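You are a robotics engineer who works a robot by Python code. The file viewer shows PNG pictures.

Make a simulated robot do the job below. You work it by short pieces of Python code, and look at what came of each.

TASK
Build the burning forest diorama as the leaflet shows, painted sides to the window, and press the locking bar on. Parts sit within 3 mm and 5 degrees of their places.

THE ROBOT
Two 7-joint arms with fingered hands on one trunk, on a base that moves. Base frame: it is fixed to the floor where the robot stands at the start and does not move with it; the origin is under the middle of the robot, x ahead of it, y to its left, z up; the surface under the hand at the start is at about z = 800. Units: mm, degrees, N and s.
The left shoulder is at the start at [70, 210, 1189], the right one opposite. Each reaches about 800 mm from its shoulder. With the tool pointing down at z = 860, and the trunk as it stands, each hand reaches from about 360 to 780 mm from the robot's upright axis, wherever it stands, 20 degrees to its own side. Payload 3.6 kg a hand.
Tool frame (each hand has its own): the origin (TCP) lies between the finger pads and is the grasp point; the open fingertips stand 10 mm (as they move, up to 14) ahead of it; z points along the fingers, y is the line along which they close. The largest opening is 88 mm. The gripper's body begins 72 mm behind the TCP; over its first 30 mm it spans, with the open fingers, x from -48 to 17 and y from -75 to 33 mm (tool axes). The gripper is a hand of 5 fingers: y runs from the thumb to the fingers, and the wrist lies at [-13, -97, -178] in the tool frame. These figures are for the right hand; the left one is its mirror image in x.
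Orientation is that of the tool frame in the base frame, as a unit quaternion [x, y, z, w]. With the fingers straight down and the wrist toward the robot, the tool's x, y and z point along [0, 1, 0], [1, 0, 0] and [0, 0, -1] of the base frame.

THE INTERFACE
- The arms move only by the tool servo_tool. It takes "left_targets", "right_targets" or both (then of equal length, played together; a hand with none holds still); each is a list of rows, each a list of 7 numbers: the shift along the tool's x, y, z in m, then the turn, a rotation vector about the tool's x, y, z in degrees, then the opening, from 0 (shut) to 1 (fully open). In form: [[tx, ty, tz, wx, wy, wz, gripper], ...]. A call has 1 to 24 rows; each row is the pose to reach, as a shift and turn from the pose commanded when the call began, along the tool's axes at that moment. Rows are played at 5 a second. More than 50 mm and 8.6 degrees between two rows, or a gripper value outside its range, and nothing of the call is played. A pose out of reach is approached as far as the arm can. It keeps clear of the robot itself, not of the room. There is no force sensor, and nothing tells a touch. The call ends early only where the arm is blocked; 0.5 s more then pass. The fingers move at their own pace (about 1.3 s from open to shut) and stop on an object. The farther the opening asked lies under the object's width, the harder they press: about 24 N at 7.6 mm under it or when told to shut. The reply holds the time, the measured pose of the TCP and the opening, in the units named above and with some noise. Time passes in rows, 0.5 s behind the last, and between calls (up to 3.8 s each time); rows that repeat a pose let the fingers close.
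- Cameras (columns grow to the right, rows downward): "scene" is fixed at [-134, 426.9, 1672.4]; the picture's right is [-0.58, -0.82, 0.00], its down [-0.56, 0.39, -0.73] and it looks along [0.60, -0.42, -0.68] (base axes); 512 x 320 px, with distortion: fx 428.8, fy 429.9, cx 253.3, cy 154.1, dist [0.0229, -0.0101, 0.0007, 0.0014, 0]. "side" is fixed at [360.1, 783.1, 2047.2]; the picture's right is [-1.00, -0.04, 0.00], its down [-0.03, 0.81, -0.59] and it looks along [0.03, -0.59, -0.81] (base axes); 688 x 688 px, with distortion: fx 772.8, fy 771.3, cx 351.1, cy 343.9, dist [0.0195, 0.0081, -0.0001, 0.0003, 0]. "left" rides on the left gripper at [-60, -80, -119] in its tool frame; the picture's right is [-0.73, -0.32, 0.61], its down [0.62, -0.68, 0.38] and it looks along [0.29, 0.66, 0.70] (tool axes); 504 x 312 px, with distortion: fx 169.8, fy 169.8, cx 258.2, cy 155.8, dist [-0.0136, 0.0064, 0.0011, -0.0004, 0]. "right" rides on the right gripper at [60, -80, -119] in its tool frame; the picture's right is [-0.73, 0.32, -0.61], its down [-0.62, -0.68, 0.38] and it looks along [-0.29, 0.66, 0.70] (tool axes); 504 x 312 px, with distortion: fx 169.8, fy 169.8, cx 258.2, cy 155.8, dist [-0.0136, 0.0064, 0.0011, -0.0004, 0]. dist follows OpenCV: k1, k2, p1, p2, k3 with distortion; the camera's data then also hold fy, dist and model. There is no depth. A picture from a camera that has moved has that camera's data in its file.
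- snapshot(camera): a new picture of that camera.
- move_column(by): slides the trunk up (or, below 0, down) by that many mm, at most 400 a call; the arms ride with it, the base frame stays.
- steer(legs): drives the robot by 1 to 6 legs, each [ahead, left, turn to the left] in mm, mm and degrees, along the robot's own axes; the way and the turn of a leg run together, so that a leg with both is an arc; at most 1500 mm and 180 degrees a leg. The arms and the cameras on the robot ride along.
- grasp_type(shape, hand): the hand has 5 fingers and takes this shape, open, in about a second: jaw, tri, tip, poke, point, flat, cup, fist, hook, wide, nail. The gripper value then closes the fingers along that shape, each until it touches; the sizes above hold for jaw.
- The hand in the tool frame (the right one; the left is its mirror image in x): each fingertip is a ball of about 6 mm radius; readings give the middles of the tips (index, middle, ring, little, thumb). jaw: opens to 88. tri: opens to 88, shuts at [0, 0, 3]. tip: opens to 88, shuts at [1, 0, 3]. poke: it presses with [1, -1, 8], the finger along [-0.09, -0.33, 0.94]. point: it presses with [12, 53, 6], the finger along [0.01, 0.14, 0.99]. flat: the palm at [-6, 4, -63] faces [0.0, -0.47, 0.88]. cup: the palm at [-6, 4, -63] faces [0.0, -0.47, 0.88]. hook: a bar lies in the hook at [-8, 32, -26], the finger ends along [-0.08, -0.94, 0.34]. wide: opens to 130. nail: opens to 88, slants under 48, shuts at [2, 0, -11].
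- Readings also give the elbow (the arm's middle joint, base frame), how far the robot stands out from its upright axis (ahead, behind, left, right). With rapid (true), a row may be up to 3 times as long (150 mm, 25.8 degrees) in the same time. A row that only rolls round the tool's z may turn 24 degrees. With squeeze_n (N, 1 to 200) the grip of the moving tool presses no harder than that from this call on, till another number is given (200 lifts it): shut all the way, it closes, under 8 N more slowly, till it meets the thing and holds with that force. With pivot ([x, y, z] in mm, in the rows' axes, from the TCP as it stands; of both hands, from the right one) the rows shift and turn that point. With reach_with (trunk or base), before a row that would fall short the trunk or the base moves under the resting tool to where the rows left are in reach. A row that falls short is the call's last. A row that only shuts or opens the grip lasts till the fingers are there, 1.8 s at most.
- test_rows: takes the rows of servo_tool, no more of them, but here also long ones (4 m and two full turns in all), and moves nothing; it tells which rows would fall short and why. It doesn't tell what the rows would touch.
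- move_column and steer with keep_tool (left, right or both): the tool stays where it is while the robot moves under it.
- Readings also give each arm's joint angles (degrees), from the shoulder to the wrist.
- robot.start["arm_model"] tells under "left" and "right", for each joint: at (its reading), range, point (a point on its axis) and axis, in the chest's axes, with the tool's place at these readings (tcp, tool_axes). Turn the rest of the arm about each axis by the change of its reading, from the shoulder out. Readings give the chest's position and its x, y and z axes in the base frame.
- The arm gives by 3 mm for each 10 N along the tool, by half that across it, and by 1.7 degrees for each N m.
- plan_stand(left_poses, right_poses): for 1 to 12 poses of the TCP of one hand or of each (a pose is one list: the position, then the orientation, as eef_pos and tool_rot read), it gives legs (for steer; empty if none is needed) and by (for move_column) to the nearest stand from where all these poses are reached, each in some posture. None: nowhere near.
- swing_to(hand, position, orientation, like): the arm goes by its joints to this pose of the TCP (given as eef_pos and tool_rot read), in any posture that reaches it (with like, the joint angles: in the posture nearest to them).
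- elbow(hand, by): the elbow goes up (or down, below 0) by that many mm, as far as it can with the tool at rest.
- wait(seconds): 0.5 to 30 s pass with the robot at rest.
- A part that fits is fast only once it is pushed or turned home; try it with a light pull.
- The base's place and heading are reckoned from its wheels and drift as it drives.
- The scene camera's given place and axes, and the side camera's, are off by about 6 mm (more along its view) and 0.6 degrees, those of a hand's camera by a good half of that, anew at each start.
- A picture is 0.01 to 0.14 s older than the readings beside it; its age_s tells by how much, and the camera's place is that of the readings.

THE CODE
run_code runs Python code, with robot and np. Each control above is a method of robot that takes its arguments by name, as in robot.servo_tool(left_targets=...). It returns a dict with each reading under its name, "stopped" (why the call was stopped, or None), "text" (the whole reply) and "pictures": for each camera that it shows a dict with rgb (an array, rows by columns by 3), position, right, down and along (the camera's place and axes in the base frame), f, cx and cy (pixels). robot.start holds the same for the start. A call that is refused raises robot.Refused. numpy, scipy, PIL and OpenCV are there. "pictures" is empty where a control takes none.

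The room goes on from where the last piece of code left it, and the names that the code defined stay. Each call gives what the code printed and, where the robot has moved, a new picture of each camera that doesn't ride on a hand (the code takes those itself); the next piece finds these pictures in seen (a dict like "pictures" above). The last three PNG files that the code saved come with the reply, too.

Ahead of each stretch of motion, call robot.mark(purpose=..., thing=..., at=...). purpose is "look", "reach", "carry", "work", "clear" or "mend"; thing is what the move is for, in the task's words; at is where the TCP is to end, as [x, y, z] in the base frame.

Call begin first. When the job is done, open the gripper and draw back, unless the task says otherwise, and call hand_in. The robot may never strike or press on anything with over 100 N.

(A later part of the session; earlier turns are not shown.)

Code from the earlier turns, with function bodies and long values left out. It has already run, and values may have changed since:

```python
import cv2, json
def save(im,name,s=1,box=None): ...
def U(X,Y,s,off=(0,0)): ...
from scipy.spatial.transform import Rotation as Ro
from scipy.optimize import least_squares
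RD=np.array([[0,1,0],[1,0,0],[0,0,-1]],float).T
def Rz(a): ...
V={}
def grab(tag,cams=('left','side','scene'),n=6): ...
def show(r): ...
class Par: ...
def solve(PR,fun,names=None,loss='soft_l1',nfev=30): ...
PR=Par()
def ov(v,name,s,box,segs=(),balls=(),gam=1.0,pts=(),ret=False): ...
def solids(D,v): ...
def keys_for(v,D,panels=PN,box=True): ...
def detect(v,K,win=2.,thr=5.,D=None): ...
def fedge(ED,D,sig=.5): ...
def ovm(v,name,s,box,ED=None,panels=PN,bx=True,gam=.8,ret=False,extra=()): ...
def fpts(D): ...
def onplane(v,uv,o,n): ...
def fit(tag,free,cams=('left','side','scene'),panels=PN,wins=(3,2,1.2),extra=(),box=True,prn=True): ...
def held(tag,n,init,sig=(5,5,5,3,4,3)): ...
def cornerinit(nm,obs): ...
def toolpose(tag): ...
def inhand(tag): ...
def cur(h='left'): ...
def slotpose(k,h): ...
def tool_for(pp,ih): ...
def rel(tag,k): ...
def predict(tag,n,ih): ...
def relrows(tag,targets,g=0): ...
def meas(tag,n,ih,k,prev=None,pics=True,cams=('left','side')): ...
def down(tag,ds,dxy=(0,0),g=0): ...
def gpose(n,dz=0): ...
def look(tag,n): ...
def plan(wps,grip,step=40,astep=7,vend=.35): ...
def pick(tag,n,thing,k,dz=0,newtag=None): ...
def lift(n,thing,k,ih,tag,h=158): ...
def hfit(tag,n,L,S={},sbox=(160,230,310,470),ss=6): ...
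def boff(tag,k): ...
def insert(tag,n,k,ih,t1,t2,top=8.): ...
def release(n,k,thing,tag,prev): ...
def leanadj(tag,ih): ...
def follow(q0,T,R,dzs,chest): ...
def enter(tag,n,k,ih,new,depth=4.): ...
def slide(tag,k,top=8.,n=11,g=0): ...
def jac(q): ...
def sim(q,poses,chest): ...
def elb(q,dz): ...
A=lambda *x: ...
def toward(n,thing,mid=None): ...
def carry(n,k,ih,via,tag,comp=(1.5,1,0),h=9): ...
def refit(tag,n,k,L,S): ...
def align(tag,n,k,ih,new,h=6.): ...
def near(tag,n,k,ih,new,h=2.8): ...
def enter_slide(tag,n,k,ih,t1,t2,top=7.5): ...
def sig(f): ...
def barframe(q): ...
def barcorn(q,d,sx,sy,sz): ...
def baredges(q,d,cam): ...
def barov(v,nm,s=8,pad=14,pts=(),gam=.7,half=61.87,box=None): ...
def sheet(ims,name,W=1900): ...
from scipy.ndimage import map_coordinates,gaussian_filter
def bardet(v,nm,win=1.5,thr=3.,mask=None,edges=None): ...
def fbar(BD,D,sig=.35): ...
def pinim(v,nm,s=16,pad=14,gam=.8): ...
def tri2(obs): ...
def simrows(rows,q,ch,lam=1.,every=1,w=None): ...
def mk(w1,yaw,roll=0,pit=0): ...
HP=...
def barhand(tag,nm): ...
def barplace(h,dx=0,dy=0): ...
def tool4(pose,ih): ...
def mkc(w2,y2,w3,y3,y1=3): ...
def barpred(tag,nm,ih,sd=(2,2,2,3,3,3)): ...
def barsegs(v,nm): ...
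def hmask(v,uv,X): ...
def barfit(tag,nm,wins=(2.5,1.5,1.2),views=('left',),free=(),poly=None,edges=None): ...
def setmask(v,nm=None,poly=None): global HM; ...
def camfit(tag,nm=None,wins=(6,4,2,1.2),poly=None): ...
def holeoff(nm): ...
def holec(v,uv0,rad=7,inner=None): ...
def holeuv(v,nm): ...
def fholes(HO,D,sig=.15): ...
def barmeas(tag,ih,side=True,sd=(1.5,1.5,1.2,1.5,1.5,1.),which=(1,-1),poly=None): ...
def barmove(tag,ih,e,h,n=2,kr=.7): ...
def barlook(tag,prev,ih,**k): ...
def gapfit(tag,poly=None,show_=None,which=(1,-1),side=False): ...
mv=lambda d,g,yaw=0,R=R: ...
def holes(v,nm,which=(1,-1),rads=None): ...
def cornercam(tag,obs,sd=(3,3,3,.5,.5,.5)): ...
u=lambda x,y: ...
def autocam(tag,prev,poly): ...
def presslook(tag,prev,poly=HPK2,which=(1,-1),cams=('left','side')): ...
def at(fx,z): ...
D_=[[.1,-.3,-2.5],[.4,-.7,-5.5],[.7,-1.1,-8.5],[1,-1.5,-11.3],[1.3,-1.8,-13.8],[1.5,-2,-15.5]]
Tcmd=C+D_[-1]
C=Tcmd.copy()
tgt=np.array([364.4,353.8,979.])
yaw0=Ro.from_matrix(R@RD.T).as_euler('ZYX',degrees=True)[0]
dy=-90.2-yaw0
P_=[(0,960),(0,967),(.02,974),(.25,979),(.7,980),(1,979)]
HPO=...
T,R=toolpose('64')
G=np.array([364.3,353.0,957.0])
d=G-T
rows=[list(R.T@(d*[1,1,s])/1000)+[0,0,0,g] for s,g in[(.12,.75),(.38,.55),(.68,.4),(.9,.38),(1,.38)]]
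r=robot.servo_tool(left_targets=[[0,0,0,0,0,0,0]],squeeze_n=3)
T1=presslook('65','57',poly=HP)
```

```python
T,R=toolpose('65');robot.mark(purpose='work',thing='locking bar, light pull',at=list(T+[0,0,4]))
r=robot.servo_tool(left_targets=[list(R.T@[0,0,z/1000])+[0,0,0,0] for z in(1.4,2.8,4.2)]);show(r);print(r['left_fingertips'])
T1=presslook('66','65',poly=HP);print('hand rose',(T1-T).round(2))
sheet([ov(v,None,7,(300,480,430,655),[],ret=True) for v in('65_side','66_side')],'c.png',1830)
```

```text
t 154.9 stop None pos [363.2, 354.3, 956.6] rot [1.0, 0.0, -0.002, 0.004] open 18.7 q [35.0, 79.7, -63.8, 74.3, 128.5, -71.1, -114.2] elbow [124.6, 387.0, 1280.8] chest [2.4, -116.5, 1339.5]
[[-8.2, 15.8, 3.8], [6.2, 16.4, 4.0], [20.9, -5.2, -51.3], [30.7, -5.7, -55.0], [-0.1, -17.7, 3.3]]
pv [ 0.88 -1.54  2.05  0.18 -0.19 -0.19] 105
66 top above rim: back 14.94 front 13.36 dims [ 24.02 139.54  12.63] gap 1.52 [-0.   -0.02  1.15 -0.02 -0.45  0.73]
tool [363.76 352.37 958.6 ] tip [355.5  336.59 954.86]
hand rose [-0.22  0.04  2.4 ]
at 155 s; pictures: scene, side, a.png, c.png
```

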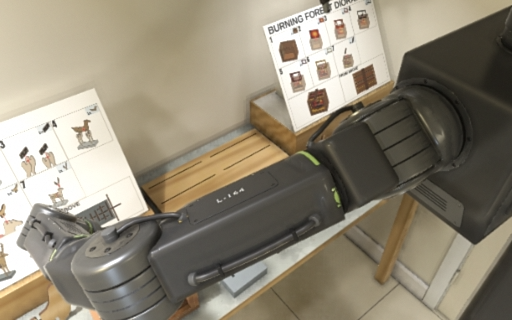

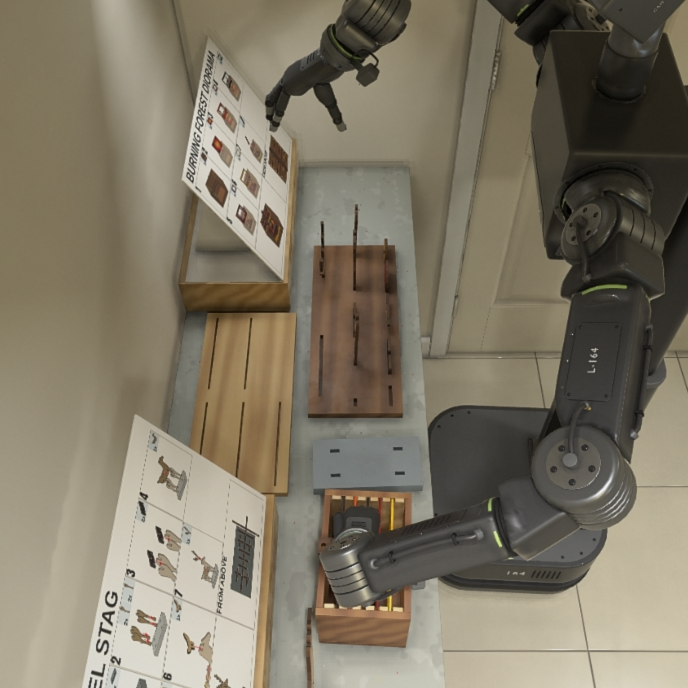

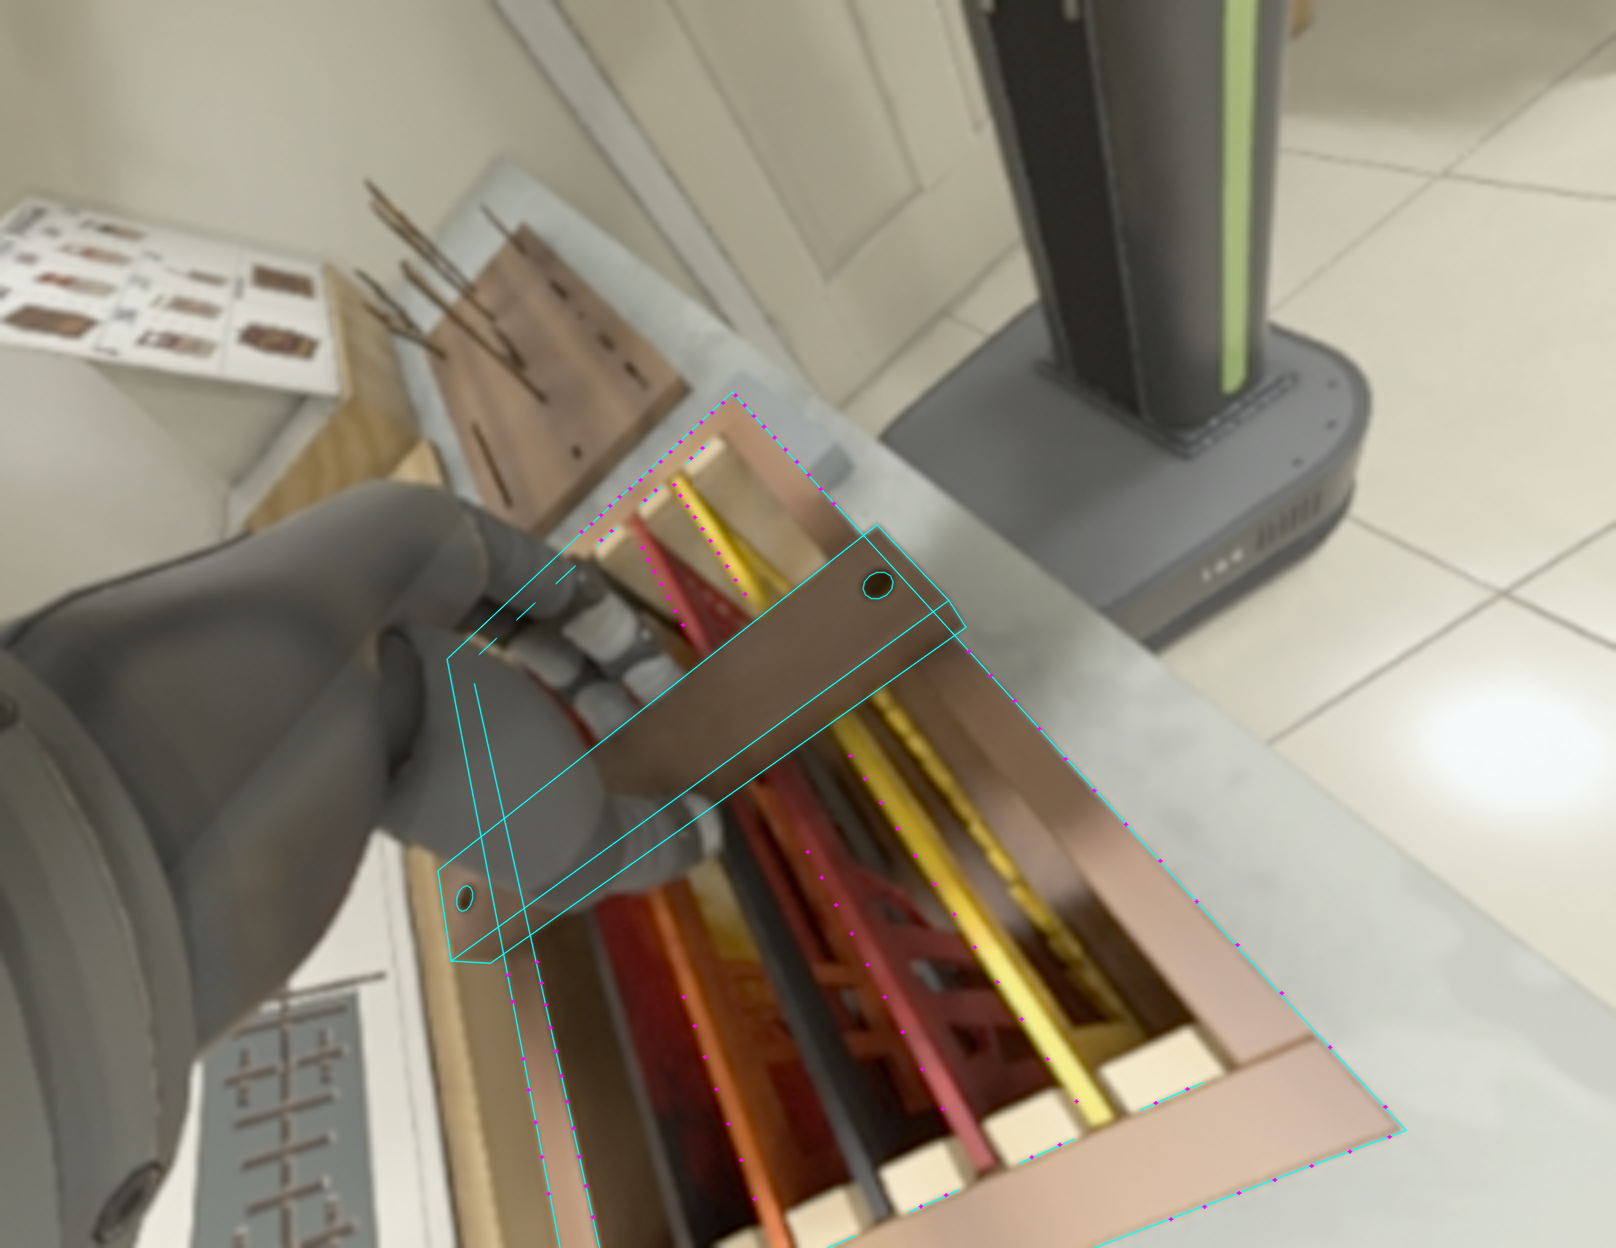

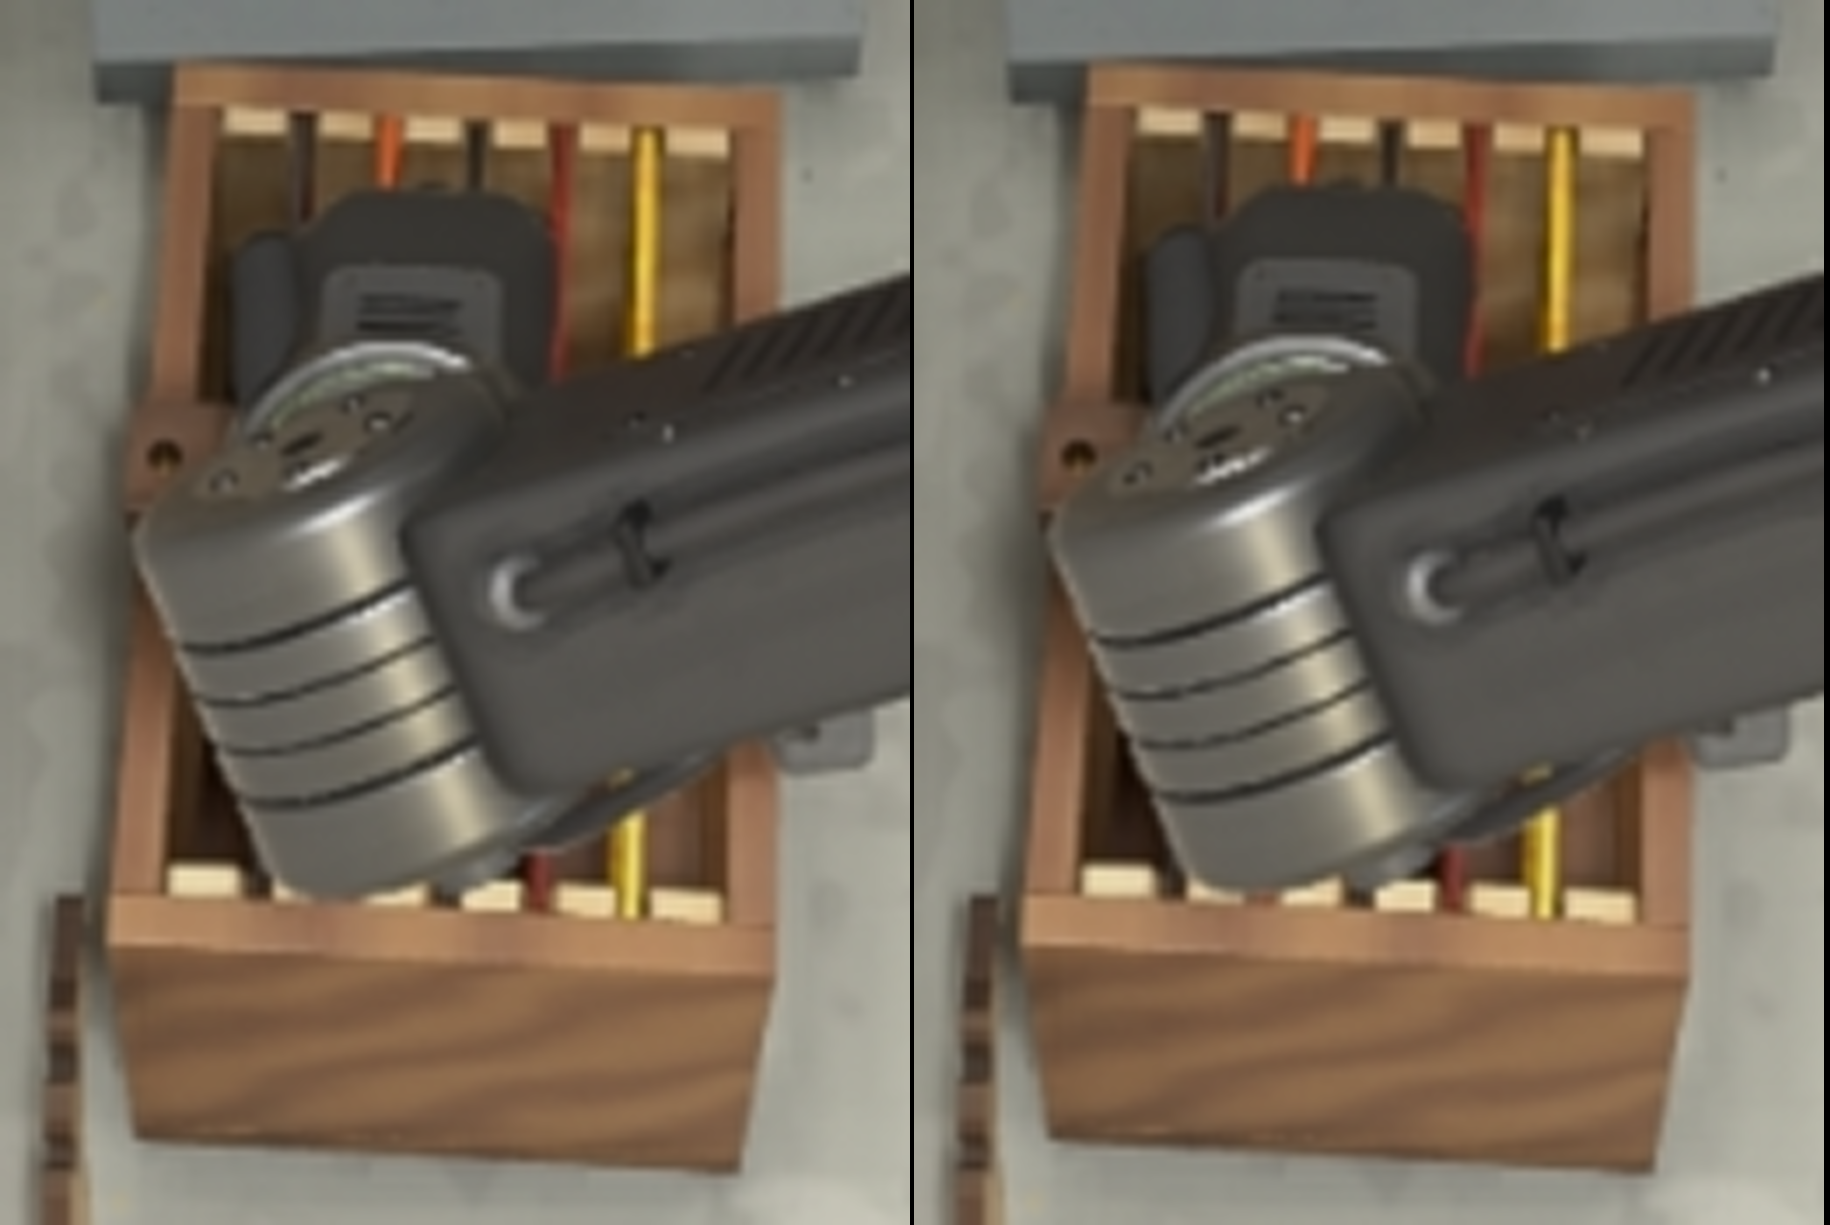

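```python
T,R=cur();end=np.array([375,190,1070.]);robot.mark(purpose='clear',thing='locking bar',at=list(end))
r=robot.servo_tool(left_targets=[[0,0,0,0,0,0,.38]],squeeze_n=200);show(r)
T,R=cur()
rows=plan([(T+[0,0,14],R),(T+[0,-6,50],Rz(4)@R),(np.array([370,280,1050.]),Rz(-70)@RD),(end,Rz(-45)@RD)],.38,step=36,vend=.2)
for i,x in enumerate(rows): x[6]=float(np.clip(.38+.16*(i-1),.38,1))
t=robot.test_rows(left_targets=rows)['text'];print(len(rows),t[:150])
if t.startswith('every'):
    r=robot.servo_tool(left_targets=rows);show(r)
    grab('67')
    sheet([ov(v,None,7,(300,480,430,655),[],ret=True) for v in('53_side','67_side')],'a.png',1830)
    sheet([ov(v,None,7,(70,215,210,320),[],ret=True) for v in('67_scene',)],'b.png',1000)
    save(V['67_left'],'c.png',3,(0,0,504,312))
```

```text
t 156.5 stop None pos [363.4, 353.9, 958.6] rot [1.0, 0.0, -0.002, 0.004] open 32.4 q [35.0, 79.7, -63.8, 74.2, 128.5, -71.3, -114.2] elbow [124.6, 387.0, 1280.8] chest [2.1, -116.6, 1339.6]
10 every row is in reach
left fingertips at the last pose, as now bent (base frame): [[385.0, 170.0, 1067.0], [396.0, 180.0, 1067.0], [385.0, 211.0, 1118
t 159.1 stop None pos [375.2, 191.7, 1070.4] rot [0.925, 0.38, 0.001, -0.001] open 79.7 q [38.2, 96.9, -60.4, 128.5, 91.2, -33.5, -17.5] elbow [75.1, 401.1, 1358.3] chest [2.4, -117.7, 1338.1]
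at 161 s; pictures: scene, side, a.png, b.png, c.png
```

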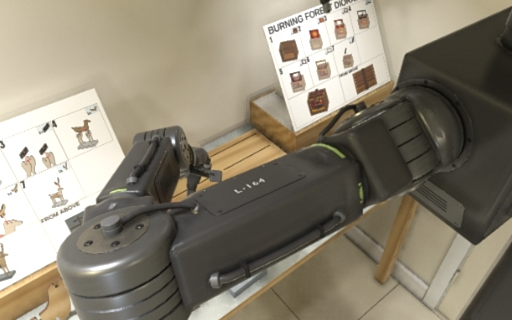

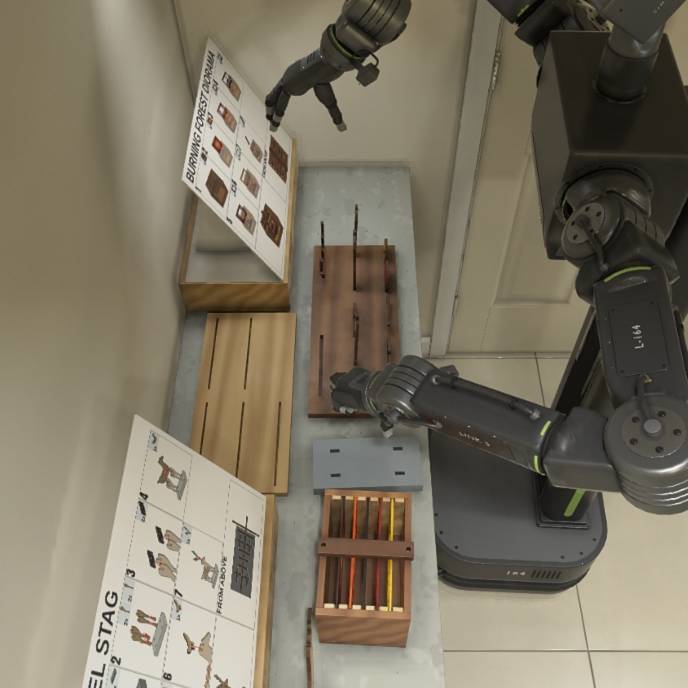

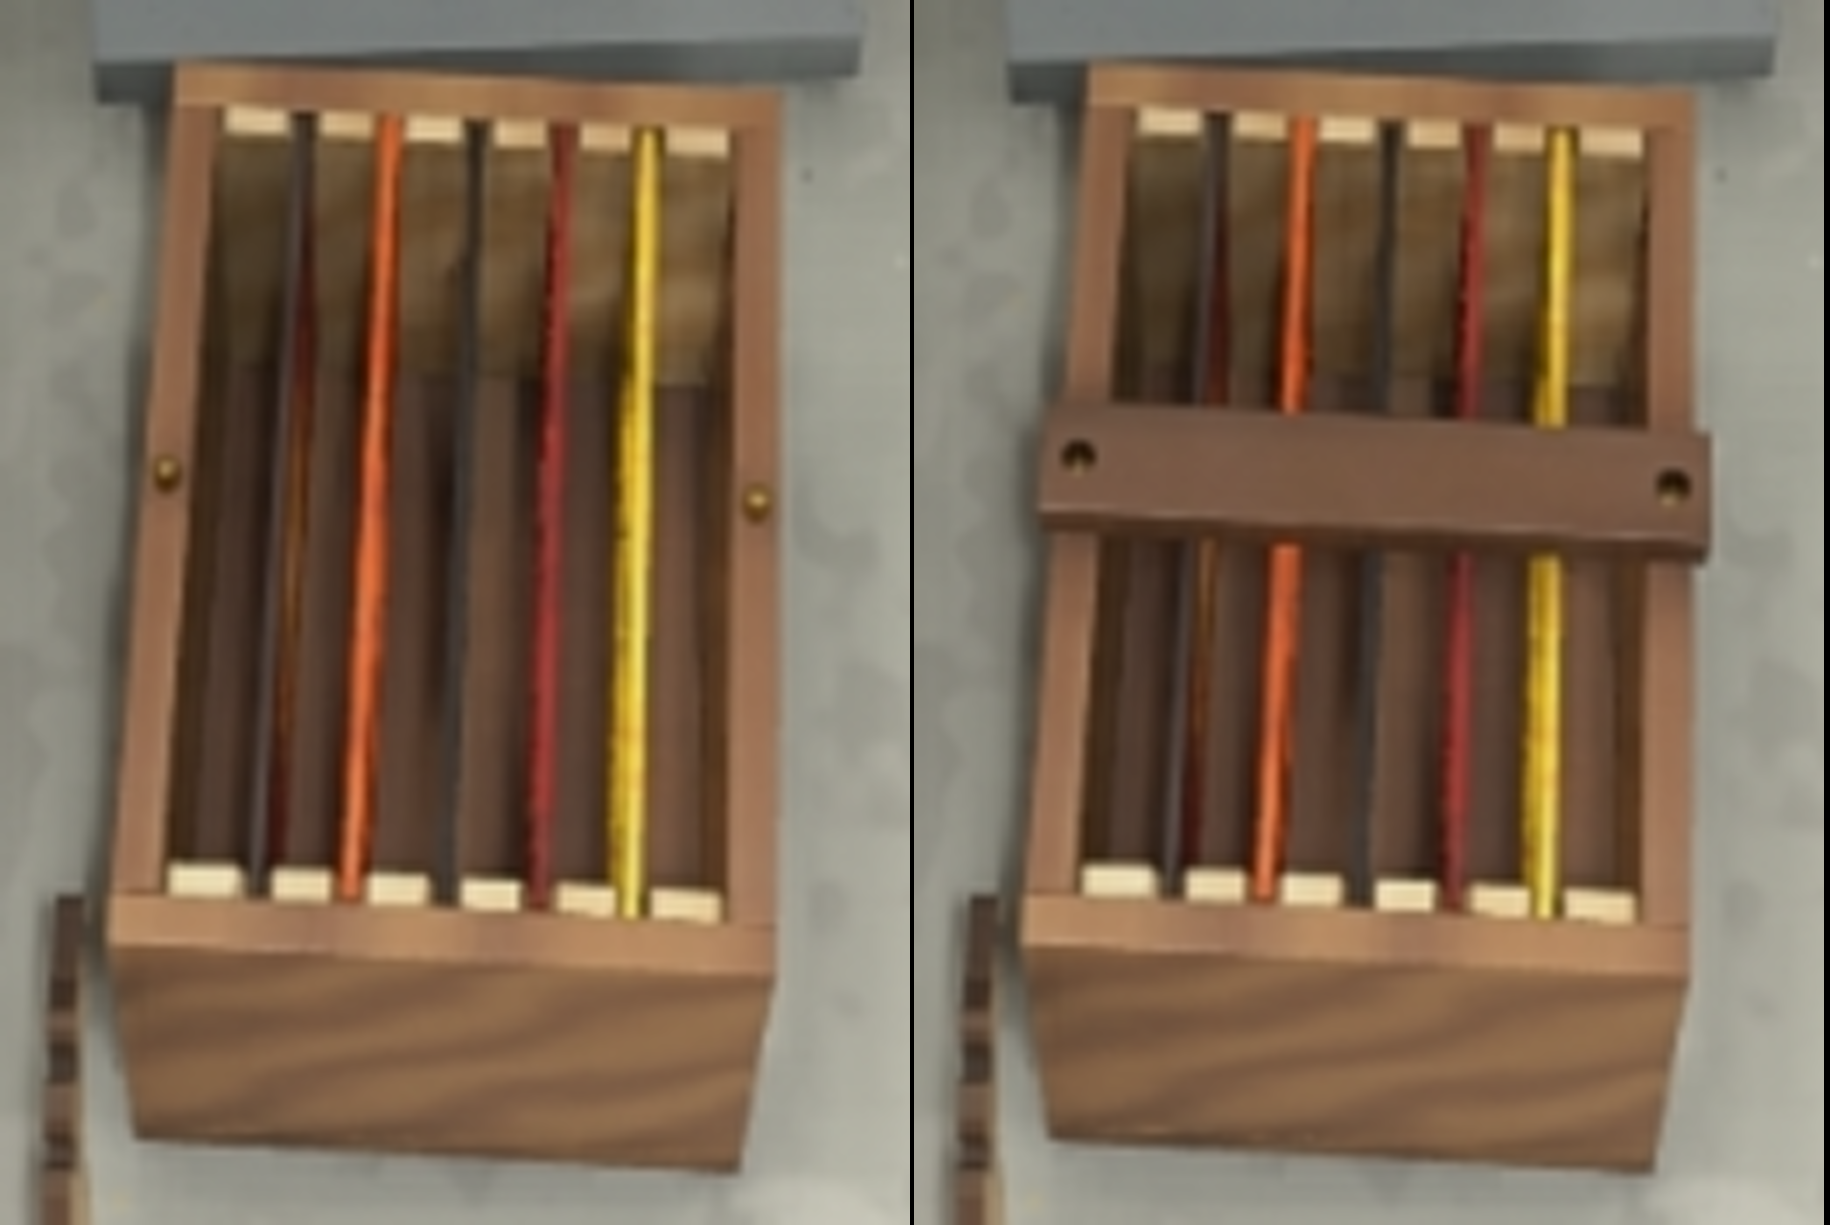

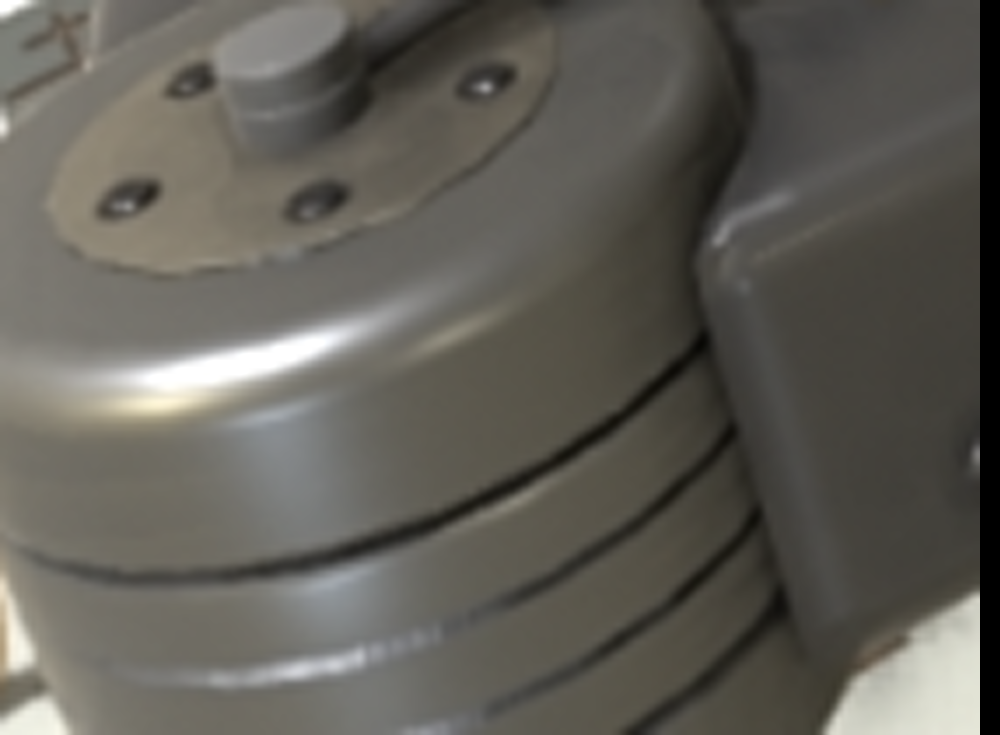

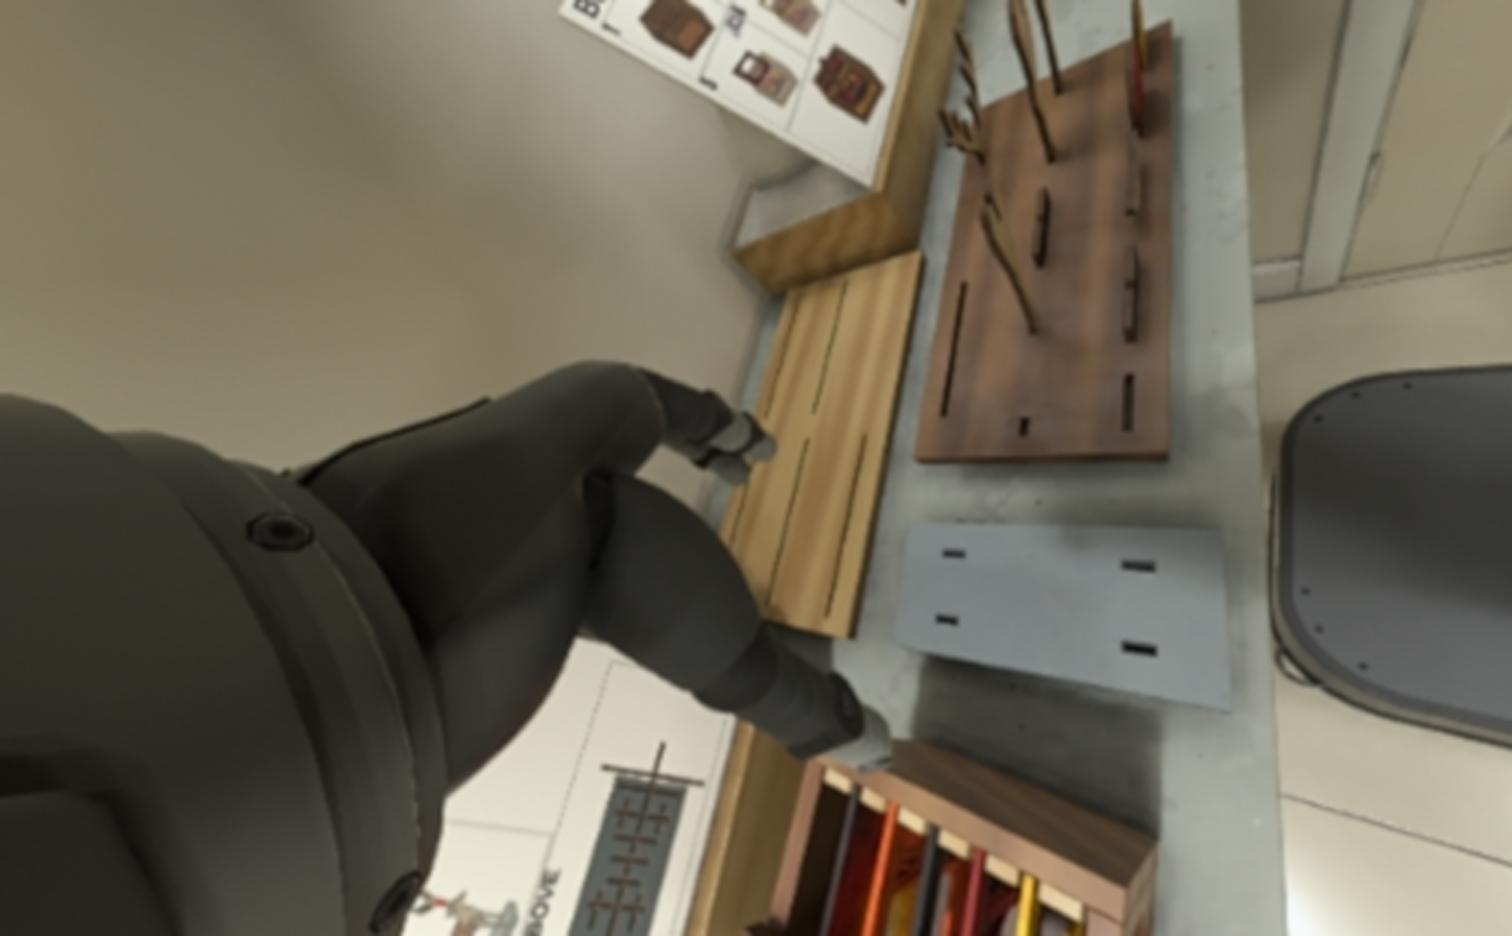

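```python
def shift(a,b,box):
    A_=cv2.cvtColor(V[a]['rgb'],cv2.COLOR_RGB2GRAY).astype(np.float32);B_=cv2.cvtColor(V[b]['rgb'],cv2.COLOR_RGB2GRAY).astype(np.float32)
    yy,xx=np.mgrid[box[1]:box[3],box[0]:box[2]];ref=A_[yy,xx]
    f=lambda p:(map_coordinates(B_,[yy+p[1],xx+p[0]],order=3)*p[2]+p[3]-ref).ravel()
    return least_squares(f,[0,0,1,0],diff_step=None,x_scale=[1,1,.1,10],loss='soft_l1',f_scale=3,jac=lambda p:np.stack([(f(p+d)-f(p-d))/.1 for d in np.eye(4)*.05],1)).x[:2].round(2)
for a in('62_side','63_side'): print('bar, back part vs',a,shift(a,'67_side',(316,532,362,562)))
print('box corner vs start of bar work',shift('53_side','67_side',(312,600,415,650)))
PR.add('g_67',PR.v['g_59'],[.2,.2,3,.2,.3,1.]);PR.prior['bard']=(np.array([24,139.75,14.]),np.array([.2,.5,.5]))
BD=bardet('67_side','g_67',1.5);solve(PR,lambda D:fbar(BD,D),names=['g_67'],loss='soft_l1');print('bar in box frame',(PR.v['g_67'][:3]-PR.v['box'][:3]).round(2),(PR.v['g_67'][3:]-[PR.v['box'][3]-90,0,0]).round(2))
sheet([ov(v,None,1.7,(170,150,460,688),[],ret=True) for v in('0_side','67_side')],'a.png',1000)
```

```text
bar, back part vs 62_side [-0.06 -0.03]
bar, back part vs 63_side [-0.08 -0.06]
box corner vs start of bar work [0.   0.07]
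bar in box frame [-0.12 -0.13 12.7 ] [-0.02 -0.42 -0.12]
at 161 s; pictures: a.png
```

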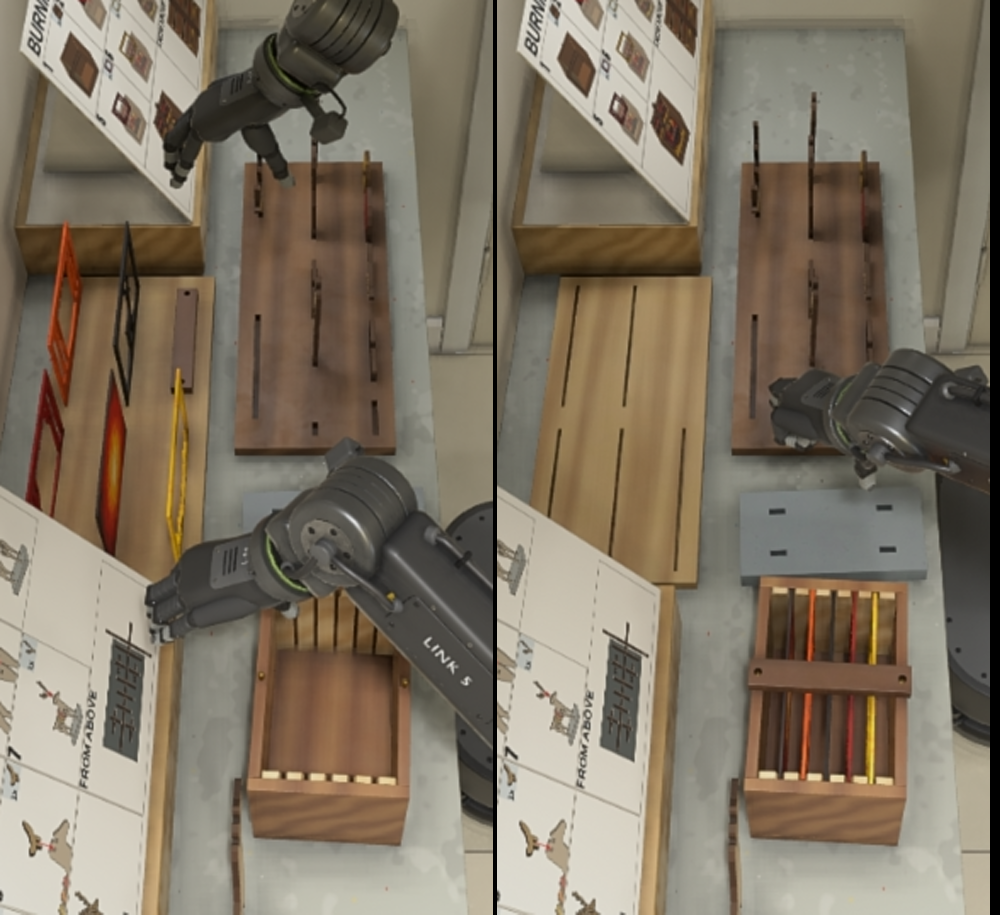

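Request:
hand_in()

```text
Handed in.
```

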